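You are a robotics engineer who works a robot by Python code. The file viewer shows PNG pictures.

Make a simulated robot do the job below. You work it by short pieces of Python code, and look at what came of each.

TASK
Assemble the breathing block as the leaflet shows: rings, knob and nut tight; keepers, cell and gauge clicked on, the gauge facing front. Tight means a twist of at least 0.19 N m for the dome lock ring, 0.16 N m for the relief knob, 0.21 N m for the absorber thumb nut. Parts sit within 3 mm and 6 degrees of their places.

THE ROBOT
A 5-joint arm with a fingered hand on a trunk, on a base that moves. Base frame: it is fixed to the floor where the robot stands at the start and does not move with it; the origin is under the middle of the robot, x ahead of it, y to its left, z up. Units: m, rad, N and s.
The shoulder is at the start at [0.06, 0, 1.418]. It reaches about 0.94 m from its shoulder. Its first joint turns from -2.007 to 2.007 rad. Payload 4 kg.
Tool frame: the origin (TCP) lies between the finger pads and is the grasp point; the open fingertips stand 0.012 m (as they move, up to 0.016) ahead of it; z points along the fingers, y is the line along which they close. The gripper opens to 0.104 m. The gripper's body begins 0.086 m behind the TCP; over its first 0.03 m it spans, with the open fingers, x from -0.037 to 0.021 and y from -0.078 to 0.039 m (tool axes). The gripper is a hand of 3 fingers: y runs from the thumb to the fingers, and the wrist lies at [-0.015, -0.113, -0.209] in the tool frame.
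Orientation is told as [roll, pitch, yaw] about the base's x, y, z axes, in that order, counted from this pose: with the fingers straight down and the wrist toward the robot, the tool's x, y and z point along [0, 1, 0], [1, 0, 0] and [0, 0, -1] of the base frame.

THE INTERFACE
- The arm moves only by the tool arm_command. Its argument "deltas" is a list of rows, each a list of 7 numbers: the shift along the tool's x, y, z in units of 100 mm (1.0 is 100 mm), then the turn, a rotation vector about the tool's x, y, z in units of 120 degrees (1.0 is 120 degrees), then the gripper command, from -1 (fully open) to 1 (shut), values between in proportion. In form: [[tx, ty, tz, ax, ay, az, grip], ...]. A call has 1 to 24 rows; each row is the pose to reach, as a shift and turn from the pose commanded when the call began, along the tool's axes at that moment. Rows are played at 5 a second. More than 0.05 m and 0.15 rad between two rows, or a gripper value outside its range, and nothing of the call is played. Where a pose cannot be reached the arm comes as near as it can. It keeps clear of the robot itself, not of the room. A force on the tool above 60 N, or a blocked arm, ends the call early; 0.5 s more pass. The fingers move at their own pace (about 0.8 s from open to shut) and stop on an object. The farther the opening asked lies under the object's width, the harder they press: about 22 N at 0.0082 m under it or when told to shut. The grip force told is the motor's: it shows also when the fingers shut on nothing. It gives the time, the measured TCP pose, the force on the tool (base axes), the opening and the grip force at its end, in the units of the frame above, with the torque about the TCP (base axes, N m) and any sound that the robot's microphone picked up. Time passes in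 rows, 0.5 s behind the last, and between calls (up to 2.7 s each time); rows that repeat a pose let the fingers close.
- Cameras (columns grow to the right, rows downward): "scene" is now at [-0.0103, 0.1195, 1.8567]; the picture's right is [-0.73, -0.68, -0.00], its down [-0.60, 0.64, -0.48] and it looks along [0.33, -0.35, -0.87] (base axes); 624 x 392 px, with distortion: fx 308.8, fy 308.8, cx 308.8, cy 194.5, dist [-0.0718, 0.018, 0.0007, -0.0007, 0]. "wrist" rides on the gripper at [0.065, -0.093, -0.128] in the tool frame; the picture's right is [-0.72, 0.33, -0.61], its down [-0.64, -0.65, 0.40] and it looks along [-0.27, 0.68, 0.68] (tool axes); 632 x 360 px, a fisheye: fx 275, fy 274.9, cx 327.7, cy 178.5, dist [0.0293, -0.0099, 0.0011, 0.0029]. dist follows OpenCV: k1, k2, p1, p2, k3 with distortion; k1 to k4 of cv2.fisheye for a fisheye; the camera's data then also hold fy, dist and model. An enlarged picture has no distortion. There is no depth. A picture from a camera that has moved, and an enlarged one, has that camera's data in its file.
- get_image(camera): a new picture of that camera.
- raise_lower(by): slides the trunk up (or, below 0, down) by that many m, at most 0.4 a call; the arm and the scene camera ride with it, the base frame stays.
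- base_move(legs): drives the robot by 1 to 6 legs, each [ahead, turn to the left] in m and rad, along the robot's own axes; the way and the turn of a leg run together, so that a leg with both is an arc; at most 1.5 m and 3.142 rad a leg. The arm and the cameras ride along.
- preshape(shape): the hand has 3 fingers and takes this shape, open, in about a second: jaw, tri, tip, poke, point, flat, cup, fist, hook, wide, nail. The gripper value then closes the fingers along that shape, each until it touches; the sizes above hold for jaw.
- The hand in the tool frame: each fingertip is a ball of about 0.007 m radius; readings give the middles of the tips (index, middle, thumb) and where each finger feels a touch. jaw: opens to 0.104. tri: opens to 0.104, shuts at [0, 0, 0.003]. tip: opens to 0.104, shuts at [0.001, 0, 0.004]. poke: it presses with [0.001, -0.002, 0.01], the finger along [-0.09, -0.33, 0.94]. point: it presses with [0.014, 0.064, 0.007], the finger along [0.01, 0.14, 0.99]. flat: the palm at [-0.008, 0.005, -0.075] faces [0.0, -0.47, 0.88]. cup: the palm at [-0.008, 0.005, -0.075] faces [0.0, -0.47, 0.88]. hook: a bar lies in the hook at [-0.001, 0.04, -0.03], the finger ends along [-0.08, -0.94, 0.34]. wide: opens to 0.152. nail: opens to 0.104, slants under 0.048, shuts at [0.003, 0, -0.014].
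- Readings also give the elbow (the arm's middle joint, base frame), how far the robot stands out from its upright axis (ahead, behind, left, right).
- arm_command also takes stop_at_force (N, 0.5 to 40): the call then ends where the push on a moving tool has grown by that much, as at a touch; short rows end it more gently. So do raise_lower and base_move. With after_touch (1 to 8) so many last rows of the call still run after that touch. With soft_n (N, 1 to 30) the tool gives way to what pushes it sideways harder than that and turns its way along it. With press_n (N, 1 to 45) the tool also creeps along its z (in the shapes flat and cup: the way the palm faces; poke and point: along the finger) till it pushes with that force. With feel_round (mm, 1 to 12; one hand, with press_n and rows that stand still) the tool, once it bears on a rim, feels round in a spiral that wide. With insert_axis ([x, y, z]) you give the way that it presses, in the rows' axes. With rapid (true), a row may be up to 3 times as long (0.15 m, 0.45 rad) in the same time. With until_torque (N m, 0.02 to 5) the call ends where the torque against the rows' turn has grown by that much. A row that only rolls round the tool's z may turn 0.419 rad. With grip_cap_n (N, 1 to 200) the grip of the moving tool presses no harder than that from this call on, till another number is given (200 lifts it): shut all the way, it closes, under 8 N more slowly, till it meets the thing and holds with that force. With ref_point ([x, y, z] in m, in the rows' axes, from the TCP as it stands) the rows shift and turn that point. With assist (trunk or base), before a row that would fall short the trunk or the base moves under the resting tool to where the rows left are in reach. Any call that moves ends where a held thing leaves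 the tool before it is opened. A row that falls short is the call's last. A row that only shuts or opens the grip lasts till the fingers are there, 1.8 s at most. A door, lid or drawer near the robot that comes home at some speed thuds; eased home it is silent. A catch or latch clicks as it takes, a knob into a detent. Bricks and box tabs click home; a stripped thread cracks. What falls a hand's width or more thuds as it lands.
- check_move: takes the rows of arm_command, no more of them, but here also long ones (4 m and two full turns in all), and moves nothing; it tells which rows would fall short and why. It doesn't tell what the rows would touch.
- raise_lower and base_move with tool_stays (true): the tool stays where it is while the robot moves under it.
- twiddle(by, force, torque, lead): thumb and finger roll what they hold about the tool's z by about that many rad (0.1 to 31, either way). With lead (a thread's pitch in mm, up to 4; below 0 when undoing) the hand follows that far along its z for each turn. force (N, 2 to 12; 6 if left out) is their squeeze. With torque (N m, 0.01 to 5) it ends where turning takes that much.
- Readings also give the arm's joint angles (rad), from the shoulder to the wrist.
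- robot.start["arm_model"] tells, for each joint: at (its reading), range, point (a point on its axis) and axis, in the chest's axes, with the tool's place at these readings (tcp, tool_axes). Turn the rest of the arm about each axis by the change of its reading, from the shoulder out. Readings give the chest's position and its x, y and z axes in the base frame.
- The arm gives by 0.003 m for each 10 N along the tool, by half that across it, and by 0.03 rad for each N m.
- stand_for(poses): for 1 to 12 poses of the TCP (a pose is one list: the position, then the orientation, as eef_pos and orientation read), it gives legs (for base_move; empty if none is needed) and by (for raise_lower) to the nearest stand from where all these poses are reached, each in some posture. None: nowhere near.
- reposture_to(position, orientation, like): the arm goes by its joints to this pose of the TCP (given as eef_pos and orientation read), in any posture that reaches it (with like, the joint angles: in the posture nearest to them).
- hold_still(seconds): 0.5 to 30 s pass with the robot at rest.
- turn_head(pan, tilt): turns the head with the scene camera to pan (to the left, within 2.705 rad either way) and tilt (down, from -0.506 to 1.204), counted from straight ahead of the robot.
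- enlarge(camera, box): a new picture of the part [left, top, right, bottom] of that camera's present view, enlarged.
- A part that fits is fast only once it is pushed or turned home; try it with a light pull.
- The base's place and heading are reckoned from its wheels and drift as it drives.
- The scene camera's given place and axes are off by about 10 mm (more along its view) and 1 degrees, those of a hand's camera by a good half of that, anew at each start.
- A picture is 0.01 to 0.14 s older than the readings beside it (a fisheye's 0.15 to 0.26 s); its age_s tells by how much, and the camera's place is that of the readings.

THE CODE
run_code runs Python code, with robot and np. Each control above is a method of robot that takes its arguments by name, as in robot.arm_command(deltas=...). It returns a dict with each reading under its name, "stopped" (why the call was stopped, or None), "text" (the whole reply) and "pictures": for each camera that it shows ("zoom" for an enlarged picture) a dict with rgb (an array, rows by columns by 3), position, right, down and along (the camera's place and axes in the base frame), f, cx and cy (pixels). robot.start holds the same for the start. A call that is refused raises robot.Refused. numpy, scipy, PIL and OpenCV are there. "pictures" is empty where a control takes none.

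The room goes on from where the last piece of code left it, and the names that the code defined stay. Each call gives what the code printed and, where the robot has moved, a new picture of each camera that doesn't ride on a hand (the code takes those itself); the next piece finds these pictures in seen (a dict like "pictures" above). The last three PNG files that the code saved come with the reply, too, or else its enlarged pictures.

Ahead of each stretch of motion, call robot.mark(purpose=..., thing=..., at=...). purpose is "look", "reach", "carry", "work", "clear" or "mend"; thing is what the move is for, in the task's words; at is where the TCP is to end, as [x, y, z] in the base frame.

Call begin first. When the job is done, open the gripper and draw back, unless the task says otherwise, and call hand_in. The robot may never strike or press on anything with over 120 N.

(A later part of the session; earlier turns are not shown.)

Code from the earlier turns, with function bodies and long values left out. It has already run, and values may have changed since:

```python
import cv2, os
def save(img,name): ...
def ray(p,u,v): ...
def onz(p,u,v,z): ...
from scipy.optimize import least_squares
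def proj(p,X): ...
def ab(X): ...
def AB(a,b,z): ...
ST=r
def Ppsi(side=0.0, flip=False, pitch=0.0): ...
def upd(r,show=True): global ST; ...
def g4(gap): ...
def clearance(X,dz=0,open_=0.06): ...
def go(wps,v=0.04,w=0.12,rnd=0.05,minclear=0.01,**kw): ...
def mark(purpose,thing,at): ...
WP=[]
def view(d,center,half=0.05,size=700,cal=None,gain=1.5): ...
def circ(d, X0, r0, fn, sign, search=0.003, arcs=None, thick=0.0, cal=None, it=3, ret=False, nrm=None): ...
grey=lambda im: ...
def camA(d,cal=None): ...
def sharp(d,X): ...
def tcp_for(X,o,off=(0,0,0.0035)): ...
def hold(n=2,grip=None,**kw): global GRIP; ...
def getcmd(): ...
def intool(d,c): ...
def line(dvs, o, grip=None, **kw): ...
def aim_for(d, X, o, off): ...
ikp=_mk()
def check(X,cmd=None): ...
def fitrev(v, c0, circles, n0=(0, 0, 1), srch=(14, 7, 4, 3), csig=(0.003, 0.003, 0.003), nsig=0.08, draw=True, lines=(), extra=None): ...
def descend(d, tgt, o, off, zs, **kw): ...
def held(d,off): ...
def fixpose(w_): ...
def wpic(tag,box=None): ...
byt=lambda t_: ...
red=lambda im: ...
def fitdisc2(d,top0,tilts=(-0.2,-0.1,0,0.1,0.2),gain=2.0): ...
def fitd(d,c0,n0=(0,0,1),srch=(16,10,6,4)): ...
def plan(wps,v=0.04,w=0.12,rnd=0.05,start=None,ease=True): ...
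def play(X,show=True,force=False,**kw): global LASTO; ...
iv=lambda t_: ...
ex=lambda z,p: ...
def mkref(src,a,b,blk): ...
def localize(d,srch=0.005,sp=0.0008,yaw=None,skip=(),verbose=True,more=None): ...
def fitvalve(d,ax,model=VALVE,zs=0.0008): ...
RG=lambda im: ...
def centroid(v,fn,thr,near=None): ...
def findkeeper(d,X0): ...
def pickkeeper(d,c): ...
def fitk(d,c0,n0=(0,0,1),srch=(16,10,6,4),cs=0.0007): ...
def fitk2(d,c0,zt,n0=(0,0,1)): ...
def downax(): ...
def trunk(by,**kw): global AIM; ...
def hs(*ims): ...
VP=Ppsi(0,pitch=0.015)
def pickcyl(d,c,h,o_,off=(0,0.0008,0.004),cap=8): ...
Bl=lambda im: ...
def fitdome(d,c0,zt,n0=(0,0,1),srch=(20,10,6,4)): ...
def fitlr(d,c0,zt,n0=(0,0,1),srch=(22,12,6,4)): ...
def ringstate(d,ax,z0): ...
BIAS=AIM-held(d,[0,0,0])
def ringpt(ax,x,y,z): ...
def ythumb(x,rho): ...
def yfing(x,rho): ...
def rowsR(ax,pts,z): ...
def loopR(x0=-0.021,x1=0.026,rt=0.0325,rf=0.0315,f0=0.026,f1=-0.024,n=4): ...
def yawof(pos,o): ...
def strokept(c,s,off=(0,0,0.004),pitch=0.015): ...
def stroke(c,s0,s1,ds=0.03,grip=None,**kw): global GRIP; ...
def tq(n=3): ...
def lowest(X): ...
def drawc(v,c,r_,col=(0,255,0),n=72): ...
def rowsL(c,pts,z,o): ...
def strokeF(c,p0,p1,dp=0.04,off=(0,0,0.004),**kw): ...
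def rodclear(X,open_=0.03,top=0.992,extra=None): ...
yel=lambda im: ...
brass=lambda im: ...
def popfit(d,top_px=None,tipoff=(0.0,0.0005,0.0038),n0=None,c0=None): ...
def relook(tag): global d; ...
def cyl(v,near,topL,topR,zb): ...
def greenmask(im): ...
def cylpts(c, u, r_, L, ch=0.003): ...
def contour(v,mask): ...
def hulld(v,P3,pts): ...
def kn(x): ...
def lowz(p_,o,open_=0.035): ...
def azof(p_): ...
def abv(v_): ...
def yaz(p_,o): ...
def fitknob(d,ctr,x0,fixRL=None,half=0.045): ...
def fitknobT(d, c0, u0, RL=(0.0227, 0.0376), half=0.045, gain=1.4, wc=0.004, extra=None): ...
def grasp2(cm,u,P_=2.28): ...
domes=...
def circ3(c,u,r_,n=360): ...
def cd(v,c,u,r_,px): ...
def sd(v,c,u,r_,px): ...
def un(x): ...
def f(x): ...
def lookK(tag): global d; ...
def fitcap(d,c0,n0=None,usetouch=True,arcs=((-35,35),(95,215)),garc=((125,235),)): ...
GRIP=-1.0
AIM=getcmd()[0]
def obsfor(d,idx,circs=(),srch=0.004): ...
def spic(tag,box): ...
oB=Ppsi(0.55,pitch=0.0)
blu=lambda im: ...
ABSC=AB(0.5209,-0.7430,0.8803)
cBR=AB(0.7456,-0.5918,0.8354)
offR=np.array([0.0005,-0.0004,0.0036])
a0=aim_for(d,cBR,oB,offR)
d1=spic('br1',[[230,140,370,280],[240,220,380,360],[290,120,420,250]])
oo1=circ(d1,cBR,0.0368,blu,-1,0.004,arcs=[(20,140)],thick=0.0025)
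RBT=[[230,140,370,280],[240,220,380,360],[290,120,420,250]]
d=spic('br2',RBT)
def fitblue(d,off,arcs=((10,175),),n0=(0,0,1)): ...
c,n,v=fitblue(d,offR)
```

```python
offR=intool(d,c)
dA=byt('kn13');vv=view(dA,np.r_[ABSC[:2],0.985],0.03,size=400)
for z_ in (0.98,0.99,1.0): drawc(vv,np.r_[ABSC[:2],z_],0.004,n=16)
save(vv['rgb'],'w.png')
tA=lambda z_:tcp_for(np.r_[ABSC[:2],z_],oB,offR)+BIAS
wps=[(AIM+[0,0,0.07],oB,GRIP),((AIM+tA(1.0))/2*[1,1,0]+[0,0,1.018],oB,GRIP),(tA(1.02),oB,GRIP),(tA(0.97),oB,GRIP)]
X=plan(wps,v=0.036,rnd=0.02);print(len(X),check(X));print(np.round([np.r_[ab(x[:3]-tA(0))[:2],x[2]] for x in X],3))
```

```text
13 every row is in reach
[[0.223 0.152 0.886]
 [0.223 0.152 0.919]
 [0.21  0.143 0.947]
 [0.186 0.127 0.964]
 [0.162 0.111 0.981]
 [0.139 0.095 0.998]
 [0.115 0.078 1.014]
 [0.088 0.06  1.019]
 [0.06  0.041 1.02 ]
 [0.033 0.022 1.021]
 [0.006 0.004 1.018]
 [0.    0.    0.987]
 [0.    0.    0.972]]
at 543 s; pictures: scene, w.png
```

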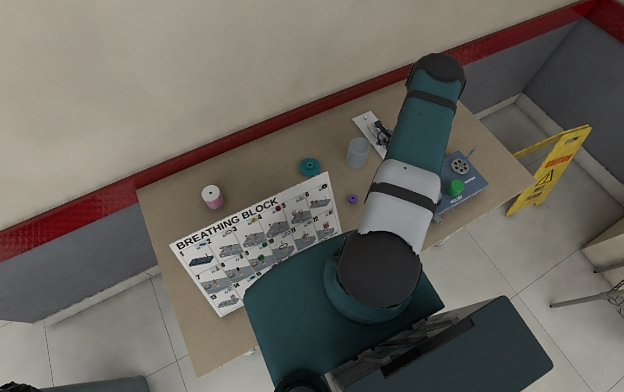

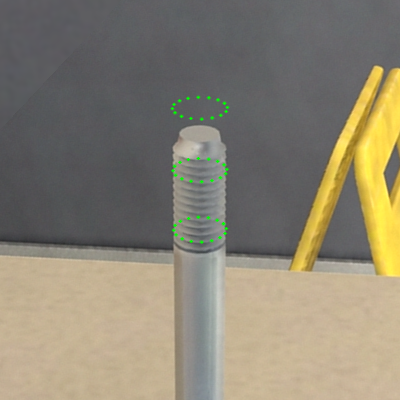

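```python
wps=[(AIM+[0,0,0.07],oB,GRIP),((AIM+tA(1.0))/2*[1,1,0]+[0,0,1.022],oB,GRIP),(tA(1.022),oB,GRIP),(tA(0.94),oB,GRIP)]
X=plan(wps,v=0.034,rnd=0.02)
r=play(X)
r=play(np.array([np.r_[tA(z_),oB,GRIP] for z_ in (0.925,0.91,0.90,0.892)]),stop_at_force=3)
AT=RBT+[[100,180,240,320],[100,60,240,200],[160,240,300,360]]
d=spic('br3',AT);save(d['raw']['rgb'],'w.png');x=localize(d,skip=('in','out'))
c,n,v=fitblue(d,offR);drawc(v,ABSC-[0,0,0.002],0.0308,(255,255,0));save(v['rgb'],'v.png');print(ab(c-ABSC)*1000)
```

```text
t 546.7 ab [ 0.5172 -0.7452  0.9423] o [0.548, 0.0, -2.084] F [0.6, -0.6, -0.1] T [0.02, 0.01, -0.03] gap 0.066 gf 4.2 stop None {'touch': [[-0.0003, 0.0347, 0.0021], None, [-0.0002, -0.0359, 0.0025]], "joints allow a turn about the tool's z of": [0.0, 0.0]}
   meas-aim mm [-1.7 -0.4  0.5]
t 549.0 ab [ 0.5184 -0.7451  0.8941] o [0.547, 0.002, -2.083] F [-0.1, 0.1, 0.5] T [0.03, 0.01, 0.03] gap 0.066 gf 4.1 stop None {'touch': [[0.0001, 0.035, 0.0021], None, [0.0001, -0.0355, 0.0035]], "joints allow a turn about the tool's z of": [0.0, 0.0]}
   meas-aim mm [-0.4 -0.4  0.3]
pnp br3 n 9 rot [-0.2  0.3 -1. ] shift ab [-1.9  -0.54 -0.17] res med/max 0.08 0.4
  used [13, 15, 17, 18, 'ah0', 'ah1', 'ah2', 'ah3', 'ah4']
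ring [ 0.5189 -0.7446  0.8931] [0.009 0.019 1.   ] {'inl': 0.85, 'sd': array([0.03, 0.23, 0.38]), 'nsd': array([0.004, 0.004])} [ 0.0012 -0.0007  0.0018]
[-2.0234 -1.6143 12.8201]
at 550 s; pictures: scene, w.png, v.png
```

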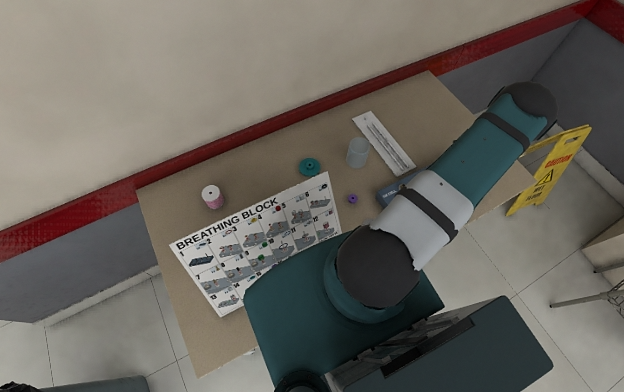

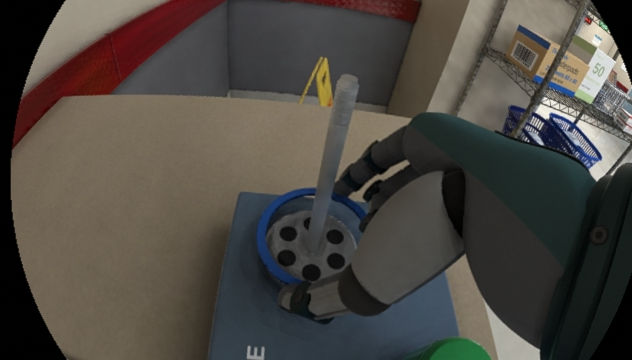

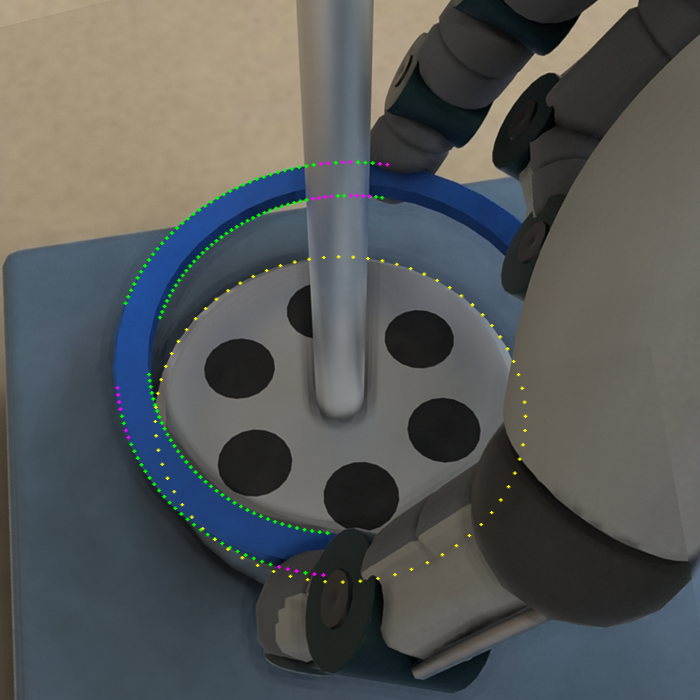

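```python
offR=intool(d,c)
r=descend(d,ABSC,oB,offR,[0.888,0.884,0.881,0.879,0.877],stop_at_force=3)
d=spic('br4',AT);x=localize(d,skip=('in','out'))
c,n,v=fitblue(d,offR);drawc(v,ABSC-[0,0,0.002],0.0308,(255,255,0));save(v['rgb'],'v.png');print(ab(c-ABSC)*1000,ST.get('touch'),ST['mean force'])
```

```text
t 551.2 ab [ 0.5214 -0.742   0.8827] o [0.549, 0.002, -2.08] F [-0.4, -0.3, 0.1] T [0.04, -0.01, -0.05] gap 0.0652 gf 4.0 stop stopped in row 5: the force on the tool changed by as much as was asked; the commanded pose now lies on the row's line, as far along as the tool got {'touch': [[0.0012, 0.0354, 0.0021], None, [-0.0009, -0.0378, 0.0043]], "joints allow a turn about the tool's z of": [0.0, 0.0], 'stopped in row 5': "the force on the tool changed by as much as was asked; the commanded pose now lies on the row's line, as far along as the tool got"}
   meas-aim mm [0.5 1.2 5. ]
pnp br4 n 9 rot [-0.6 -0.2 -1.4] shift ab [-1.19 -1.25  0.42] res med/max 0.07 0.32
  used [13, 15, 17, 18, 'ah0', 'ah1', 'ah2', 'ah3', 'ah4']
ring [ 0.5218 -0.7427  0.8809] [0.005 0.031 1.   ] {'inl': 0.84, 'sd': array([0.03, 0.24, 0.39]), 'nsd': array([0.004, 0.004])} [ 0.0014 -0.0008  0.0019]
[0.9475 0.2571 0.5838] [[0.0012, 0.0351, 0.0023], None, [-0.0012, -0.0373, 0.0037]] [0.18, -0.04, 0.79]
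at 552 s; pictures: scene, v.png
```

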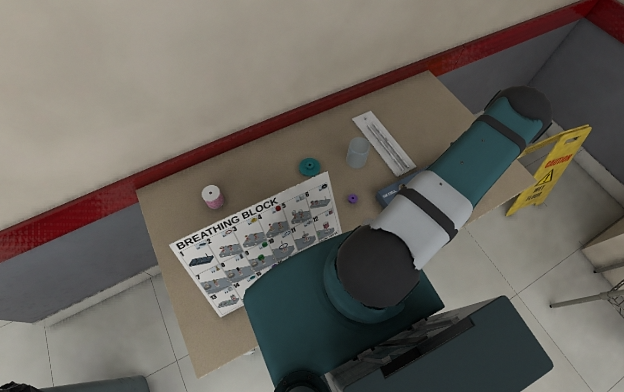

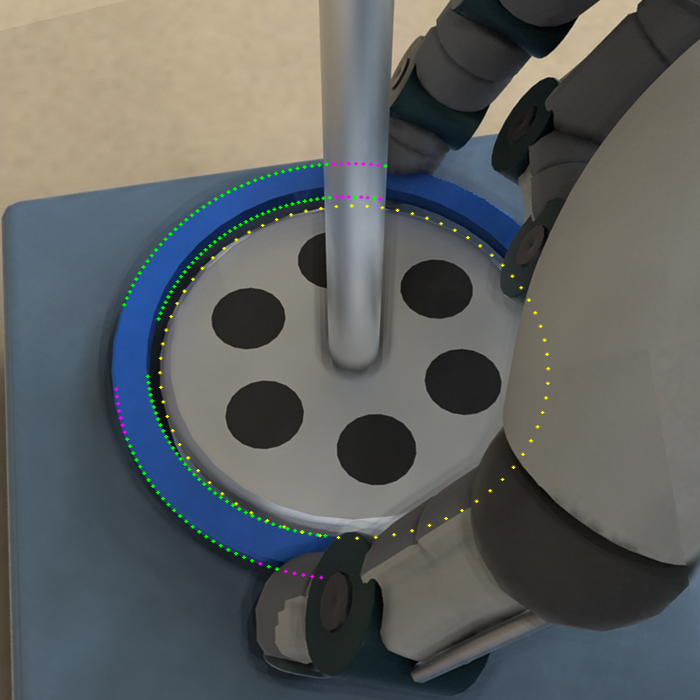

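```python
e=AB(-0.0009,-0.0002,0)-AB(0,0,0)
r=line([e,e+[0,0,-0.001]],oB,show=False)
mark('clear','blue ring',AIM+[0,0,0.01])
hold(1,grip=g4(0.082),grip_cap_n=200)
d=spic('br5',AT);x=localize(d,skip=('in','out'))
v=view(d,ABSC,0.055,gain=1.4);drawc(v,np.r_[ABSC[:2],0.873],0.0366,(255,255,0));save(v['rgb'],'v.png')
```

```text
t 553.5 ab [ 0.521  -0.7434  0.8806] o [0.549, 0.0, -2.081] F [-0.3, 0.7, -0.1] T [0.03, -0.03, 0.01] gap 0.0814 gf 0.2 stop None {'mean force': [-0.13, 0.06, 1.24], 'touch': [None, None, [-0.0059, -0.0573, 0.0098]], "joints allow a turn about the tool's z of": [0.0, 0.0]}
pnp br5 n 9 rot [-1.  -0.9 -1.8] shift ab [-1.34 -0.2   0.6 ] res med/max 0.08 0.37
  used [13, 15, 17, 18, 'ah0', 'ah1', 'ah2', 'ah3', 'ah4']
at 554 s; pictures: scene, v.png
```

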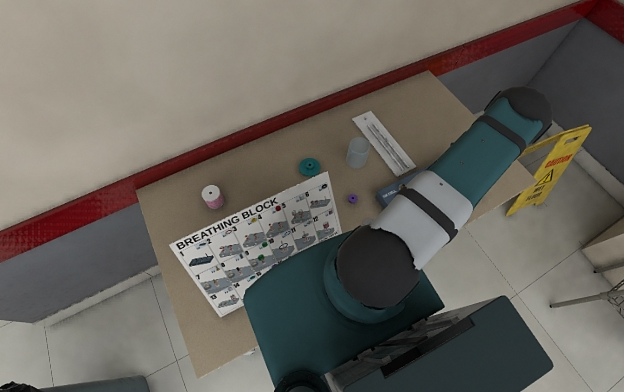

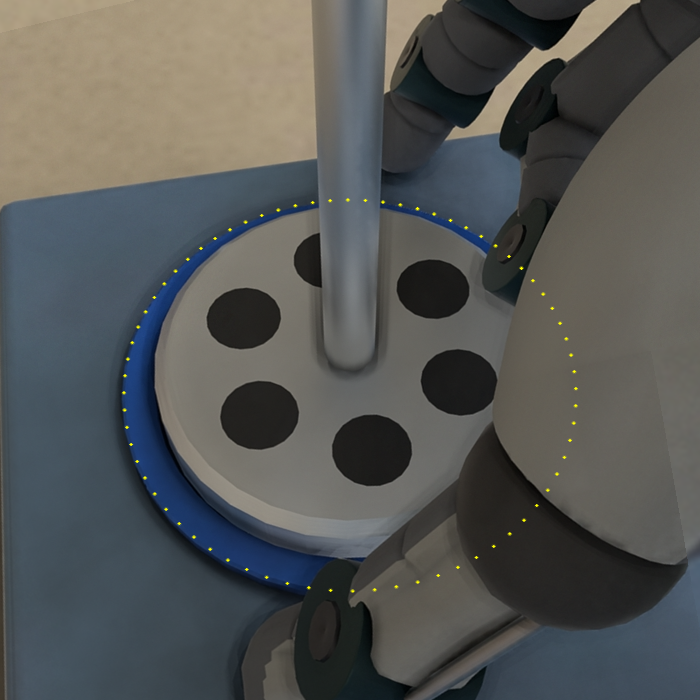

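```python
SC=AB(0.49,-0.362,0.823)
L=[dd['tag'] for dd in WP if sharp(dd,SC)];print(L)
ims=[]
for tg in ('rB14','rB4','dm1hov','k1hov','blk1'):
    try: dd=byt(tg)
    except Exception: continue
    vv=view(dd,SC,0.04,size=450,gain=1.2);drawc(vv,SC,0.03,n=36);ims.append(vv['rgb']);print(tg,ab(camA(dd)[0]))
save(hs(*ims[:3]),'v.png')
for dz in (0,0.05,0.085,0.12):
    for s in (0.45,0.55):
        o=Ppsi(s);p_=SC+[0,0,0.012];q,ok=ikp(p_,*o,dz=dz);q2,ok2=ikp(p_+[0,0,0.08],*o,dz=dz);print(dz,s,ok,q[[1,3,5]].round(2),ok2,q2[[1,3,5]].round(2),clearance([np.r_[p_,o,0],np.r_[p_+[0,0,0.08],o,0]],dz=dz,open_=0.025))
```

```text
['blk1', 'outh', 'inh', 'over', 'd2h', 'd2hov', 'd2in', 'd2in2', 'd2in3', 'k2hov', 'k1h', 'k1hov', 'k1p', 'k1done', 'rB3', 'rB4', 'rB5', 'rB6', 'rB7', 'rB8', 'rB9', 'rB10', 'rB11', 'rB14']
rB14 [ 0.4794 -0.5794  1.0194]
rB4 [ 0.4438 -0.5773  1.0848]
dm1hov [ 0.4891 -0.3688  1.0816]
k1hov [ 0.449  -0.5881  1.0561]
blk1 [ 0.47   -0.3453  1.1207]
0 0.45 True [ 1.57  2.34 -1.53] False [ 1.33  2.57 -1.52] {'upper': 0.228, 'fore': 0.112, 'hand': 0.069, 'cam': 0.031, 'fing': 0.123, 'thumb': 0.075, 'UNREACH': [0.49, -0.362, 0.915]}
0 0.55 True [ 1.62  2.31 -1.62] True [ 1.4   2.55 -1.63] {'upper': 0.218, 'fore': 0.113, 'hand': 0.067, 'cam': 0.036, 'fing': 0.122, 'thumb': 0.073}
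0.05 0.45 True [ 1.7   2.18 -1.5 ] True [ 1.48  2.43 -1.53] {'upper': 0.237, 'fore': 0.112, 'hand': 0.069, 'cam': 0.031, 'fing': 0.123, 'thumb': 0.075}
0.05 0.55 True [ 1.75  2.15 -1.58] True [ 1.54  2.41 -1.63] {'upper': 0.226, 'fore': 0.113, 'hand': 0.067, 'cam': 0.036, 'fing': 0.122, 'thumb': 0.073}
0.085 0.45 True [ 1.79  2.06 -1.47] True [ 1.58  2.32 -1.53] {'upper': 0.241, 'fore': 0.112, 'hand': 0.069, 'cam': 0.031, 'fing': 0.123, 'thumb': 0.075}
0.085 0.55 True [ 1.84  2.03 -1.55] True [ 1.64  2.3  -1.61] {'upper': 0.23, 'fore': 0.113, 'hand': 0.067, 'cam': 0.036, 'fing': 0.122, 'thumb': 0.073}
0.12 0.45 True [ 1.87  1.94 -1.44] True [ 1.67  2.21 -1.51] {'upper': 0.244, 'fore': 0.112, 'hand': 0.069, 'cam': 0.031, 'fing': 0.123, 'thumb': 0.075}
0.12 0.55 True [ 1.92  1.91 -1.51] True [ 1.73  2.19 -1.59] {'upper': 0.233, 'fore': 0.113, 'hand': 0.067, 'cam': 0.036, 'fing': 0.122, 'thumb': 0.073}
at 554 s; pictures: v.png
```

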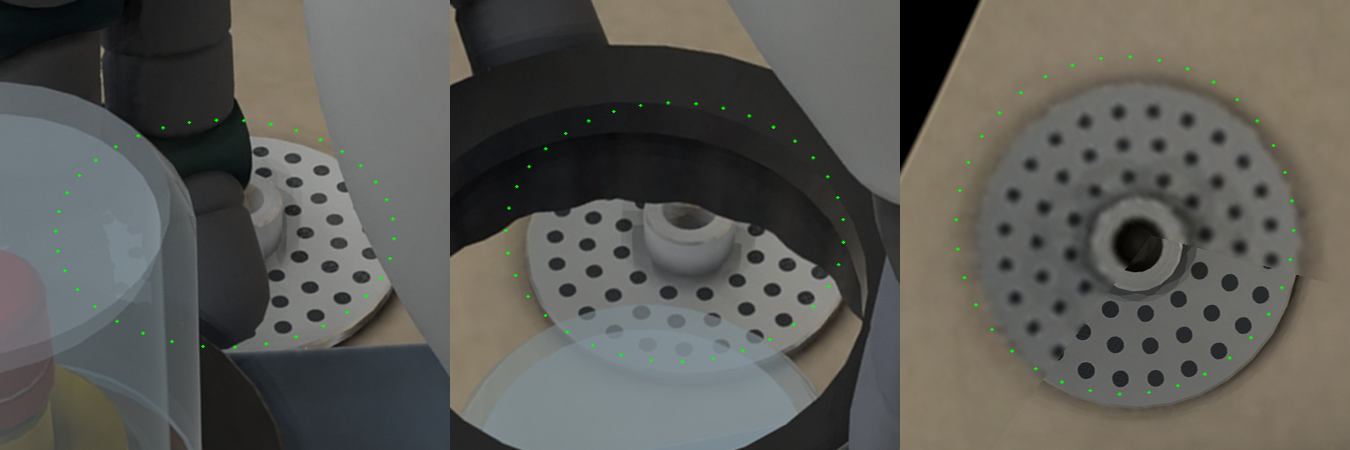

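```python
SC=AB(0.4885,-0.3655,0.823)
ims=[]
for tg in ('inh','d2h','k1done','d2in3','k1h','outh'):
    dd=byt(tg);vv=view(dd,SC+[0,0,0.004],0.033,size=450,gain=1.3);ims.append(vv['rgb']);print(tg,ab(camA(dd)[0]),dd.get('E') is not None)
save(np.vstack([hs(*ims[:3]),hs(*ims[3:])]),'v.png')
```

```text
inh [ 0.4916 -0.3898  1.0586] True
d2h [ 0.8307 -0.2575  0.9981] False
k1done [ 0.4503 -0.5873  1.086 ] True
d2in3 [ 0.4471 -0.5785  1.0217] False
k1h [0.8446 0.1134 0.9991] False
outh [ 0.4984 -0.4727  1.0685] True
at 554 s; pictures: v.png
```

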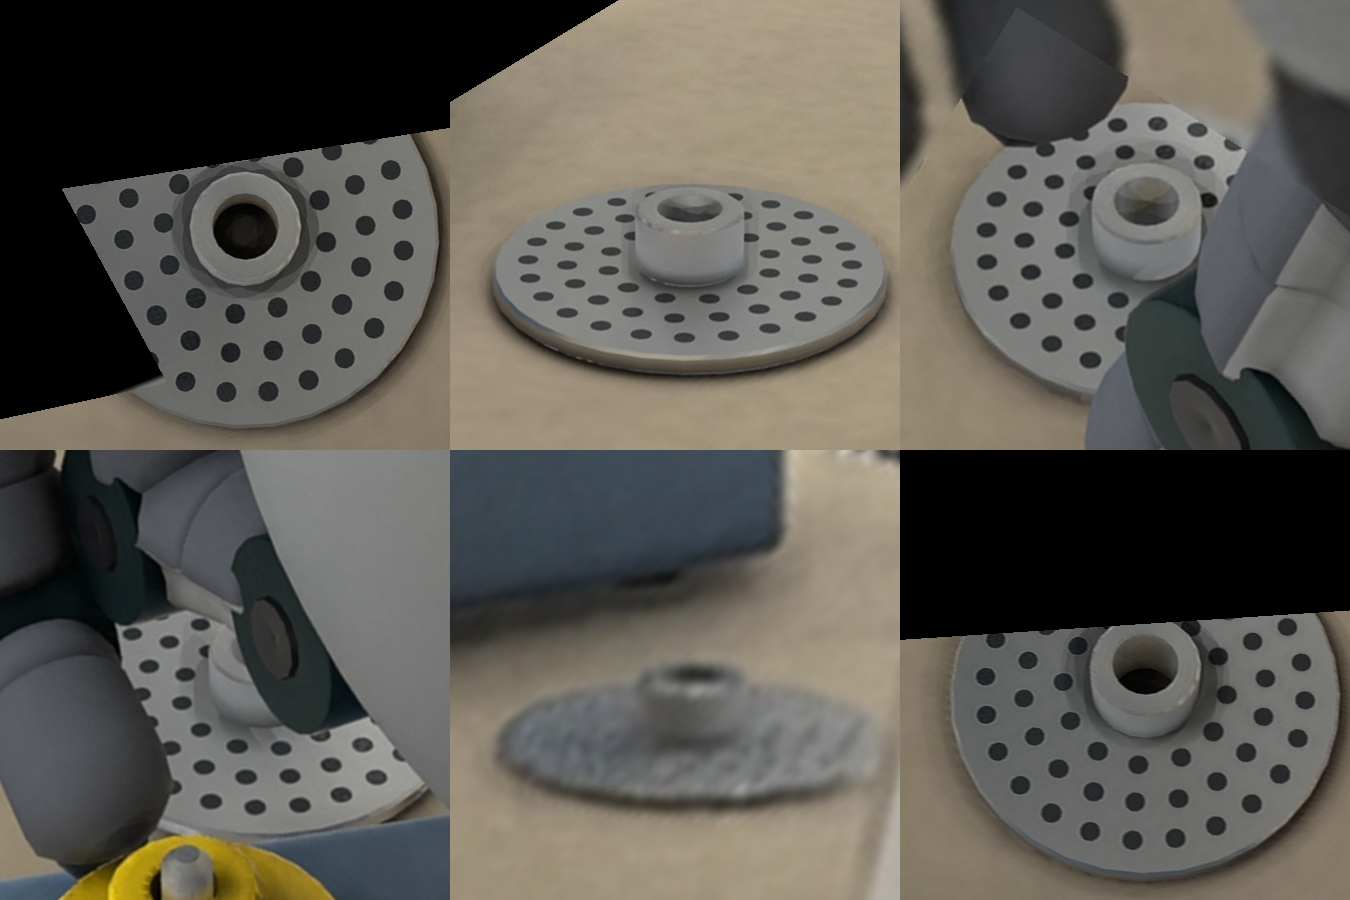

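```python
print([(dd['tag'],dd['tips'].tolist(),dd.get('touch')) for dd in WP if dd['tips'][0][2]<-0.005])
dd=[dd for dd in WP if dd['tips'][0][2]<-0.005]
ims=[view(x_,held(x_,(0,0,-0.014)),0.035,size=650,gain=1.8)['rgb'] for x_ in (dd[0],dd[-1])]
save(hs(*ims),'v.png')
```

```text
[('nail1', [[0.0015, 0.0177, -0.0144], [-0.0092, -0.0045, -0.0479], [0.002, -0.0209, -0.0146]], None), ('nail2', [[0.0029, 0.0236, -0.014], [-0.0085, -0.0044, -0.0466], [0.001, -0.0248, -0.0146]], None), ('nail3', [[0.0029, 0.0236, -0.014], [-0.0085, -0.0044, -0.0466], [0.001, -0.0248, -0.0146]], [[0.0047, 0.0204, -0.0073], None, [-0.0022, -0.0283, -0.0072]]), ('nail4', [[0.0033, 0.0162, -0.0127], [-0.0085, -0.0044, -0.0466], [0.0017, -0.0196, -0.0147]], [[0.0006, 0.0111, -0.0067], None, [-0.0015, -0.0148, -0.0066]]), ('nail5', [[0.0034, 0.0171, -0.0139], [-0.0099, -0.0028, -0.0545], [0.0035, -0.0189, -0.0137]], [[0.0, 0.0123, -0.0078], None, [0.0002, -0.0129, -0.0072]]), ('d2hov', [[0.0036, 0.0157, -0.0137], [-0.0089, -0.0031, -0.0579], [0.0035, -0.0189, -0.0137]], [[0.0004, 0.0101, -0.0066], None, [-0.0009, -0.0141, -0.0073]]), ('d2in', [[0.0036, 0.0157, -0.0137], [-0.0089, -0.0031, -0.0579], [0.0035, -0.0189, -0.0137]], [[-0.0001, 0.0109, -0.0069], None, [-0.0004, -0.0143, -0.0069]]), ('d2in2', [[0.0016, 0.016, -0.0126], [-0.0089, -0.0031, -0.0579], [0.0018, -0.0185, -0.0143]], [[-0.0001, 0.0114, -0.0067], None, [-0.0007, -0.0128, -0.0072]]), ('d2in3', [[0.002, 0.0172, -0.0125], [-0.0089, -0.0031, -0.0579], [0.0018, -0.0185, -0.0143]], [[-0.0001, 0.0127, -0.0075], None, [0.0, -0.0129, -0.0064]]), ('in_done', [[0.0012, 0.0247, -0.0142], [-0.0089, -0.0031, -0.0487], [0.0012, -0.0264, -0.0148]], None)]
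at 554 s; pictures: v.png
```

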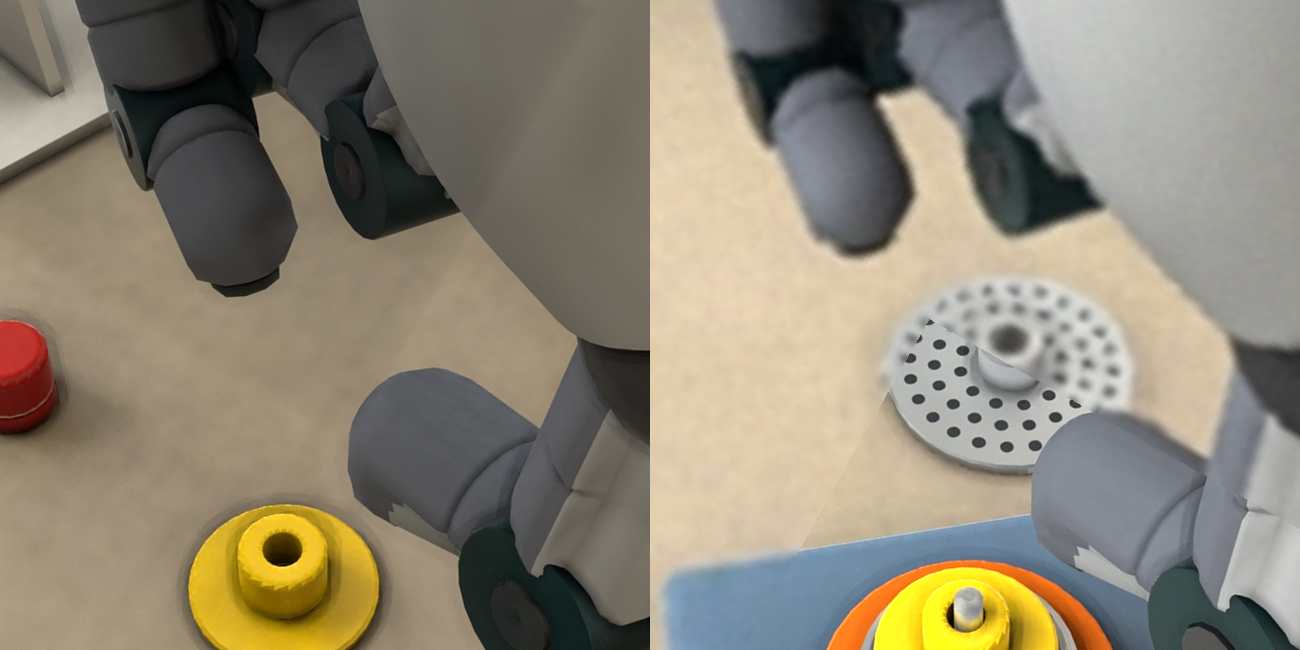

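```python
for dd in WP:
    if dd['tag'].startswith(('d1','d2')) and not dd['tag'].startswith(('d2in','d2hov')): print(dd['tag'],ab(dd['p']).round(4),dd['tips'].tolist(),dd.get('touch'))
ims=[view(byt(t),held(byt(t),(0,0,0.004)),0.025,size=450,gain=1.8)['rgb'] for t in ('d1u','d1v','d1hov')]
save(hs(*ims),'v.png')
```

```text
d1h [0.4799 0.1958 1.081 ] [[0.0004, 0.0253, 0.005], [-0.0095, -0.0033, -0.0469], [0.0, -0.0259, 0.0033]] None
d1l [0.3866 0.1472 0.8492] [[0.0004, 0.0253, 0.005], [-0.0095, -0.0033, -0.0469], [0.0, -0.0259, 0.0033]] None
d1l2 [0.3588 0.1833 0.8539] [[0.0004, 0.0253, 0.005], [-0.0095, -0.0033, -0.0469], [0.0, -0.0259, 0.0033]] None
d1t [0.3581 0.1826 0.833 ] [[0.0005, 0.0226, 0.0044], [-0.009, -0.0038, -0.0471], [-0.0006, -0.0236, 0.0034]] None
d1g [0.3592 0.1835 0.8543] [[0.002, 0.001, 0.003], [-0.0093, -0.0028, -0.0549], [0.0001, -0.0093, 0.002]] None
d1m [0.3594 0.1834 0.8541] [[0.002, 0.001, 0.003], [-0.0093, -0.0028, -0.0549], [0.0001, -0.0093, 0.002]] None
d1p [0.3766 0.1827 0.8343] [[0.002, 0.001, 0.003], [-0.0093, -0.0028, -0.0549], [0.0001, -0.0093, 0.002]] None
d1q [0.386  0.1711 0.8855] [[0.0079, 0.053, 0.0046], [-0.0091, 0.0496, 0.0046], [-0.0007, -0.056, 0.0026]] None
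d1r [0.3869 0.1712 0.846 ] [[0.0093, 0.0211, 0.0037], [-0.0097, 0.0199, 0.0041], [-0.0004, -0.0219, 0.0027]] None
d1s [0.3906 0.1751 0.8453] [[0.0085, 0.0151, 0.0038], [-0.0082, 0.0141, 0.0032], [-0.0002, -0.0131, 0.0015]] None
d1u [0.3899 0.1726 0.8341] [[0.0095, 0.0079, 0.0045], [-0.0092, 0.0093, 0.0041], [0.0004, -0.0096, 0.0032]] None
d1v [0.3872 0.1712 0.8837] [[0.0095, 0.0079, 0.0045], [-0.0092, 0.0083, 0.0024], [0.0004, -0.0096, 0.0032]] None
d1hov [ 0.4606 -0.564   0.9299] [[0.0095, 0.0079, 0.0045], [-0.0092, 0.0083, 0.0024], [-0.0002, -0.009, 0.0023]] None
d1in [ 0.4618 -0.5621  0.9221] [[0.0095, 0.0079, 0.0045], [-0.0092, 0.0083, 0.0024], [-0.0002, -0.009, 0.0023]] None
d1in2 [ 0.462  -0.5639  0.9077] [[0.0095, 0.0079, 0.0045], [-0.0092, 0.0083, 0.0024], [-0.0002, -0.009, 0.0023]] [[0.0045, 0.0073, 0.0053], [-0.0053, 0.0055, 0.0053], [-0.0001, -0.0037, 0.0028]]
d2h [ 0.7437 -0.1901  0.8712] [[0.0091, 0.0171, 0.0037], [-0.0089, 0.0176, 0.0048], [0.0006, -0.0182, 0.0032]] None
d2v [ 0.7485 -0.1944  0.8692] [[0.0086, 0.0067, 0.004], [-0.0077, 0.0058, 0.0029], [-0.0001, -0.0059, 0.0018]] [[0.006, 0.0067, 0.0111], [-0.0049, 0.0031, 0.0085], [0.0015, -0.0011, 0.0065]]
d2w [ 0.7477 -0.193   0.8664] [[0.0088, 0.0182, 0.0044], [-0.0094, 0.0175, 0.0033], [-0.0002, -0.0188, 0.0026]] None
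d2x [ 0.7459 -0.1943  0.8408] [[0.009, 0.0079, 0.0053], [-0.0084, 0.0065, 0.0042], [-0.0004, -0.0106, 0.0028]] [[0.0059, 0.0055, 0.0072], [-0.0043, 0.0029, 0.0051], [0.0005, -0.0066, 0.0058]]
d2y [ 0.7459 -0.1945  0.841 ] [[0.0085, 0.0037, 0.0035], [-0.0077, 0.0043, 0.0036], [0.0, -0.0062, 0.0034]] None
at 554 s; pictures: v.png
```

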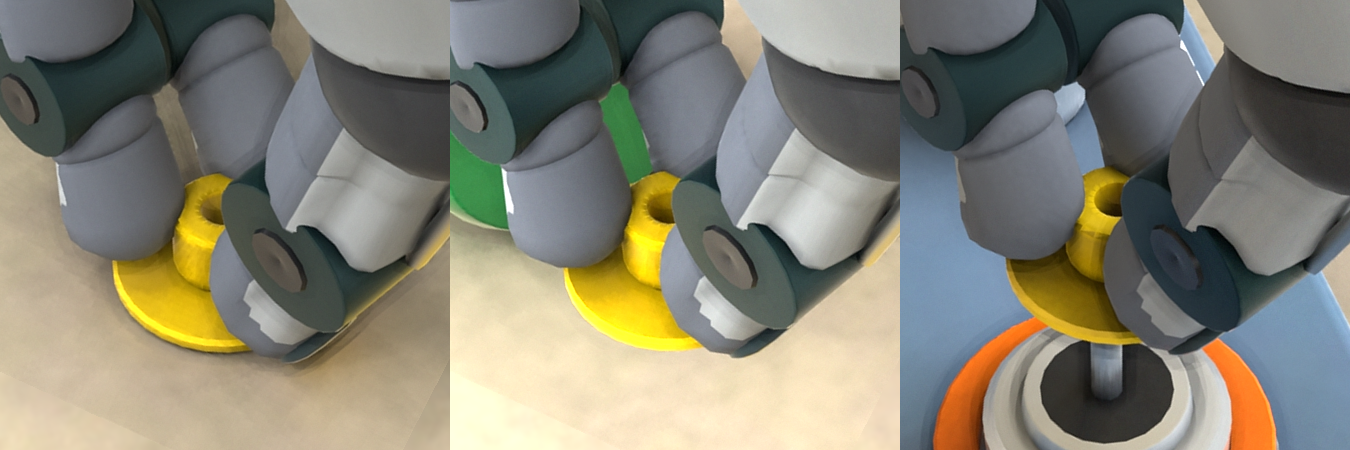

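```python
mark('clear','blue ring',AIM+[0,0,0.085])
trunk(0.085)
SC=AB(0.4885,-0.3655,0.8228)
hovS=np.r_[SC[:2],0.885]
wps=[(AB(0.475,-0.715,0.975),oB,GRIP),(AB(0.47,-0.56,0.975),Ppsi(0.2),g4(0.06)),(np.r_[SC[:2],0.96],VP,g4(0.05)),(np.r_[SC[:2],0.93],VP,g4(0.05))]
X=plan(wps,v=0.04,w=0.12,rnd=0.03);print(len(X),clearance(X,open_=0.06),rodclear(X,0.049),rodclear(X,0.04,extra=domes),check(np.vstack([X,np.r_[SC[:2],0.834,VP,0]])),clearance([np.r_[SC[:2],0.834,VP,0]],open_=0.03))
```

```text
t 555.6 ab [ 0.5206 -0.7439  0.9645] o [0.549, 0.0, -2.081] F [0.3, -0.4, 1.1] T [0.02, -0.02, -0.02] gap 0.0789 gf 0.2 stop None {}
[0.2241, -0.191, 1.4206]
13 {'upper': 0.326, 'fore': 0.149, 'hand': 0.094, 'cam': 0.066, 'fing': 0.13, 'thumb': 0.081} {'upper': 0.48, 'fore': 0.179, 'hand': 0.044, 'cam': 0.127, 'fing': 0.026, 'thumb': 0.04} {'upper': 0.447, 'fore': 0.155, 'hand': 0.081, 'cam': 0.156, 'fing': 0.02, 'thumb': 0.026} every row is in reach {'upper': 0.263, 'fore': 0.104, 'hand': 0.067, 'cam': 0.02, 'fing': 0.118, 'thumb': 0.082}
at 556 s; pictures: scene
```

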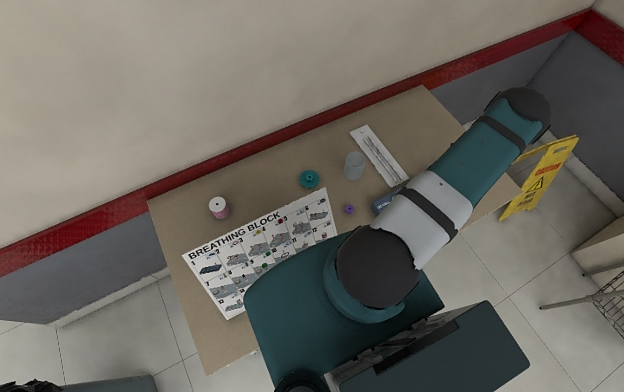

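```python
mark('reach','perforated screen',np.r_[SC[:2],0.834])
r=play(X)
upd(robot.preshape(shape='tri'));GRIP=-1.0
r=go([(np.r_[SC[:2],0.895],VP,g4(0.05)),(np.r_[SC[:2],0.865],VP,g4(0.032))],v=0.022)
SCT=[[240,190,370,320]]
d=spic('sc0',SCT);save(d['raw']['rgb'],'w.png')
v=view(d,SC+[0,0,0.004],0.04,gain=1.3)
c,n,info=fitrev(v,SC+[0,0,0.0088],[(0.0047,0,[(-70,70)],grey,1),(0.0288,-0.0088,[(-60,110)],grey,0)],srch=(30,15,6,3),csig=(0.004,0.004,0.0005),nsig=0.002);print(ab(c),info);save(v['rgb'],'v.png');print(ST['fingertips'],ab(d['p']-AIM)*1000)
```

```text
t 558.7 ab [ 0.4887 -0.367   0.9309] o [-0.002, -0.019, -1.126] F [0.0, 0.0, 0.8] T [0.04, -0.03, -0.02] gap 0.0495 gf 0.1 stop None {"joints allow a turn about the tool's z of": [0.0, 0.0]}
   meas-aim mm [ 0.2 -1.5  0.9]
t 559.6 ab [ 0.4889 -0.3665  0.9306] o [-0.002, -0.017, -1.126] F [0.4, -0.4, -0.5] T [-0.01, -0.03, -0.02] gap 0.1005 gf 0.0 stop None {}
t 560.9 ab [ 0.4889 -0.3652  0.865 ] o [-0.001, -0.017, -1.126] F [-0.3, 0.5, -0.4] T [-0.02, -0.01, 0.01] gap 0.0385 gf 4.1 stop None {"joints allow a turn about the tool's z of": [0.0, 0.0]}
   meas-aim mm [0.4 0.3 0. ]
[ 0.4877 -0.3632  0.833 ] {'inl': 0.29, 'sd': array([0.08, 0.32, 0.4 ]), 'nsd': array([0.002, 0.002])}
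[[0.0092, 0.0224, 0.0044], [-0.0091, 0.0231, 0.0048], [0.0005, -0.0233, 0.0038]] [-0.3811  0.0702  1.7968]
at 561 s; pictures: scene, w.png, v.png
```

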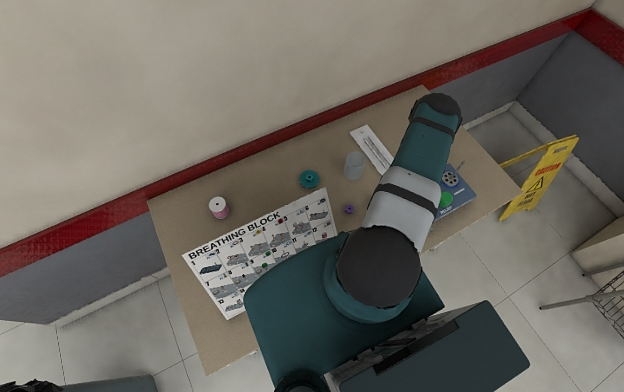

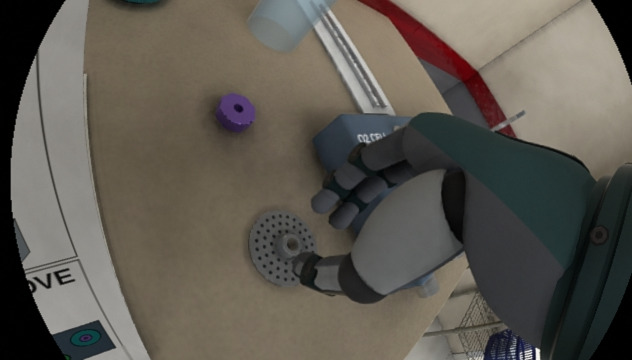

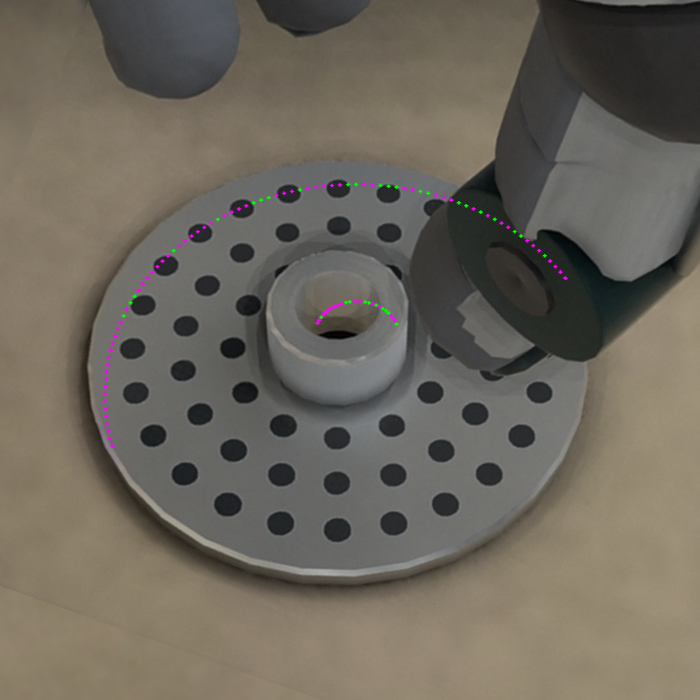

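```python
def holes(v):
    g=cv2.GaussianBlur(grey(v['rgb'].astype(np.float32)).astype(np.float32),(0,0),1.0);bg=cv2.medianBlur(np.clip(g,0,255).astype(np.uint8),51).astype(np.float32)
    n_,lab,st,ce=cv2.connectedComponentsWithStats((g<0.62*bg).astype(np.uint8))
    return np.array([ce[i] for i in range(1,n_) if 200<st[i,4]<800 and 0.68<st[i,4]/(st[i,2]*st[i,3])<0.86 and 0.55<st[i,3]/st[i,2]<1.15])
v=view(d,SC+[0,0,0.004],0.04,gain=1.3);H=holes(v)
Pz=np.array([onz(v,*h,0.8228) for h in H]);c0=onz(v,338,305,0.8316)
rr=np.linalg.norm(Pz[:,:2]-c0[:2],axis=1);print(len(H),np.sort(rr).round(4),ab(c0))
k3=np.digitize(rr,[0.0152,0.021])
s=least_squares(lambda x:(np.linalg.norm(Pz[:,:2]-x[:2],axis=1)-x[2+k3])*1e3,[*c0[:2],0.012,0.018,0.024],loss='cauchy',f_scale=0.1,x_scale=1e-3);print(ab(np.r_[s.x[:2],0]),s.x[2:],np.abs(s.fun).max())
cS_=np.r_[s.x[:2],0.8228];HR=s.x[2:].copy()
for z_ in (0.008,0.009,0.010): print(z_,ab(onz(v,338,305,0.8228+z_)-cS_)*1000)
for h in H: cv2.circle(v['rgb'],(int(h[0]),int(h[1])),2,(0,255,0),-1)
drawc(v,cS_+[0,0,0.0088],0.0079,(255,0,0),36);drawc(v,cS_,0.0288,(255,0,0));save(v['rgb'],'v.png')
```

```text
39 [0.0121 0.0122 0.0122 0.0123 0.0123 0.0125 0.018  0.018  0.018  0.0181 0.0181 0.0182 0.0182 0.0183 0.0183 0.0183 0.0183 0.0184 0.0184 0.0184 0.0238 0.0239
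 0.0239 0.0239 0.0239 0.0239 0.0239 0.024  0.024  0.0241 0.0241 0.0242 0.0242 0.0242 0.0242 0.0242 0.0242 0.0242 0.0243] [ 0.4898 -0.3683  0.8316]
[ 0.4899 -0.3684  0.    ] [0.0123 0.0182 0.0241] 0.04711233247763069
0.008 [-0.1062 -0.4302  8.    ]
0.009 [-0.122   0.2841  9.    ]
0.01 [-0.1378  0.9983 10.    ]
at 561 s; pictures: v.png
```

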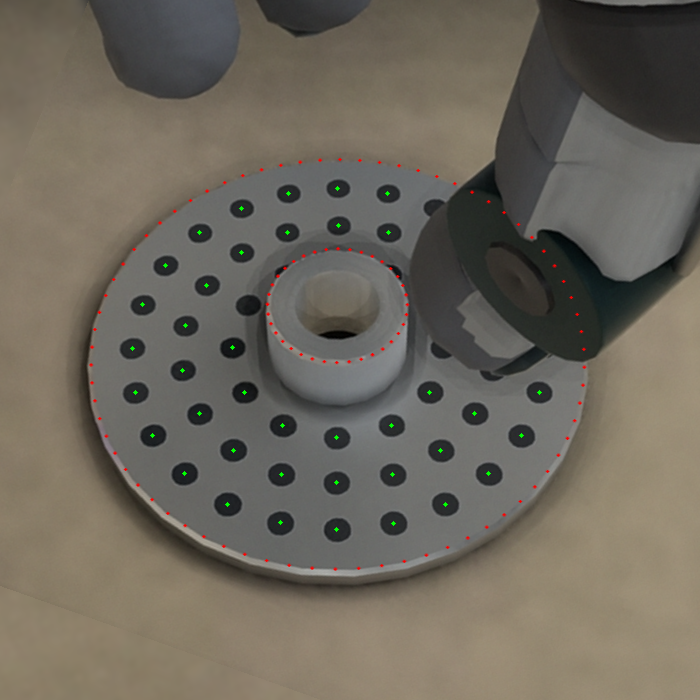

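```python
cS2=AB(0.4899,-0.3676,0.83);offH=np.array([0.0002,-0.0003,0.0036])
a0=aim_for(d,cS2,VP,offH);a0[2]=0.8335
GRIP=g4(0.024)
r=play(np.array([np.r_[a0+[0,0,dz],VP,GRIP] for dz in (0.02,0.009,0.003)]),show=False)
r=hold(5,press_n=3);AIM=getcmd()[0];print(ST['fingertips'])
r=hold(4,grip=1.0,grip_cap_n=5,press_n=3);AIM=getcmd()[0];print(ST['fingertips'],ab(AIM))
d=spic('sc1',[[255,170,385,300]]);v=view(d,held(d,(0,0,0.008)),0.04,gain=1.5);save(v['rgb'],'v.png')
```

```text
t 563.6 ab [ 0.4907 -0.3692  0.8366] o [0.001, -0.015, -1.128] F [-0.4, -0.7, 3.2] T [0.06, 0.02, -0.01] gap 0.0242 gf 0.0 stop None {'mean force': [-0.09, 0.05, 1.01], 'touch': [None, None, [0.0032, -0.0222, 0.0113]], "joints allow a turn about the tool's z of": [0.0, 0.0]}
[[0.0077, 0.0189, 0.0031], [-0.0084, 0.0192, 0.003], [0.0002, -0.0186, 0.0025]]
t 565.2 ab [ 0.4907 -0.3691  0.8364] o [0.001, -0.015, -1.128] F [-0.9, 0.9, 1.6] T [0.01, 0.0, 0.04] gap 0.0092 gf 4.8 stop None {'mean force': [0.13, 0.36, 2.5], 'touch': [[0.0051, 0.0083, 0.0037], [-0.0047, 0.0067, 0.0028], [0.0022, -0.0092, 0.0062]], "joints allow a turn about the tool's z of": [0.0, 0.0]}
[[0.0088, 0.0122, 0.0041], [-0.0093, 0.011, 0.0028], [0.0001, -0.0122, 0.0035]] [ 0.4907 -0.3679  0.8346]
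at 566 s; pictures: scene, v.png
```

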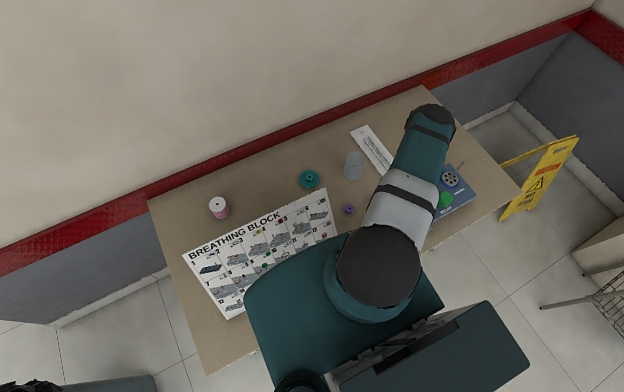

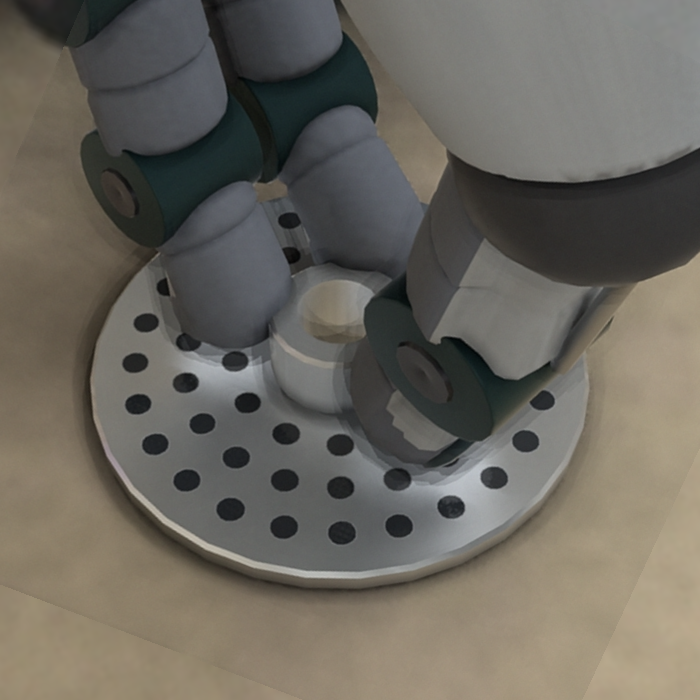

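```python
LASTO=VP
mark('carry','perforated screen',np.r_[ABSC[:2],0.93])
r=line([(0,0,0.004),(0,0,0.009),(0,0,0.013)],VP);print(ST['fingertips'])
def fitscreen(d,off=(0,0,0.0115),draw=True):
    Xc=held(d,off);v=view(d,Xc,0.04,gain=1.5);H=holes(v)
    def un(x):
        n=np.array([x[3],x[4],1.0]);n/=np.linalg.norm(n);return Xc+x[:3],n
    o=v['position'];D=np.array([ray(v,*h) for h in H]);TP=[held(d,t) for t in (d['touch'] or []) if t is not None]
    def res(x):
        c,n=un(x);P_=o+D*(((c-o)@n)/(D@n))[:,None];rr=np.linalg.norm(P_-c,axis=1);e=rr[:,None]-HR0;return e[np.arange(len(e)),np.abs(e).argmin(1)]
    best=None
    for dx in (-0.002,0,0.002):
        for dy in (-0.002,0,0.002):
            s=least_squares(lambda x:np.r_[res(x)/0.00005,x[:3]/0.003,x[3:]/0.1],[dx,dy,0,0,0],x_scale=[1e-3]*3+[0.03]*2,loss='cauchy',f_scale=2)
            if best is None or s.cost<best.cost: best=s
    c,n=un(best.x);print('screen',len(H),ab(c),abv(n).round(3),(np.abs(res(best.x))<0.00015).mean().round(2),intool(d,c))
    for p_ in proj(v,np.vstack([circ3(c,n,0.0286,72),circ3(c+n*0.0087,n,0.0047,24)])): cv2.circle(v['rgb'],(int(p_[0]),int(p_[1])),1,(255,0,0),-1)
    return c,n,v
HR0=np.array([0.0122,0.018,0.0239])
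d=spic('sc2',[[255,170,385,300]]);c,n,v=fitscreen(d)
upd(robot.hold_still(seconds=1.5));d=wpic('sc3',[[255,170,385,300]]);c,n,v2=fitscreen(d);save(hs(v['rgb'],v2['rgb']),'v.png')
```

```text
t 566.6 ab [ 0.4908 -0.3686  0.8479] o [0.001, -0.017, -1.128] F [-0.3, -1.0, 0.8] T [0.0, -0.03, -0.02] gap 0.0097 gf 4.9 stop None {'touch': [[0.0056, 0.0074, 0.0046], [-0.0038, 0.0067, 0.0028], [0.0006, -0.0067, 0.0032]], "joints allow a turn about the tool's z of": [0.0, 0.0]}
   meas-aim mm [ 0.1 -0.7  0.3]
[[0.0088, 0.0122, 0.0041], [-0.0093, 0.011, 0.0028], [0.0001, -0.0122, 0.0035]]
screen 25 [ 0.492  -0.3698  0.8355] [0.038 0.014 0.999] 0.96 [-0.0002  0.0017  0.012 ]
t 568.6 ab [ 0.4906 -0.3683  0.8475] o [0.001, -0.017, -1.128] F [0.4, -0.6, -0.6] T [0.01, 0.0, -0.02] gap 0.0097 gf 5.3 stop None {'mean force': [0.1, -0.2, -0.07], 'touch': [[0.0059, 0.0083, 0.0043], [-0.0036, 0.0068, 0.0035], [0.001, -0.0056, 0.0034]]}
screen 25 [ 0.4919 -0.3698  0.8355] [0.038 0.014 0.999] 0.96 [-0.0002  0.0017  0.012 ]
at 569 s; pictures: scene, v.png
```

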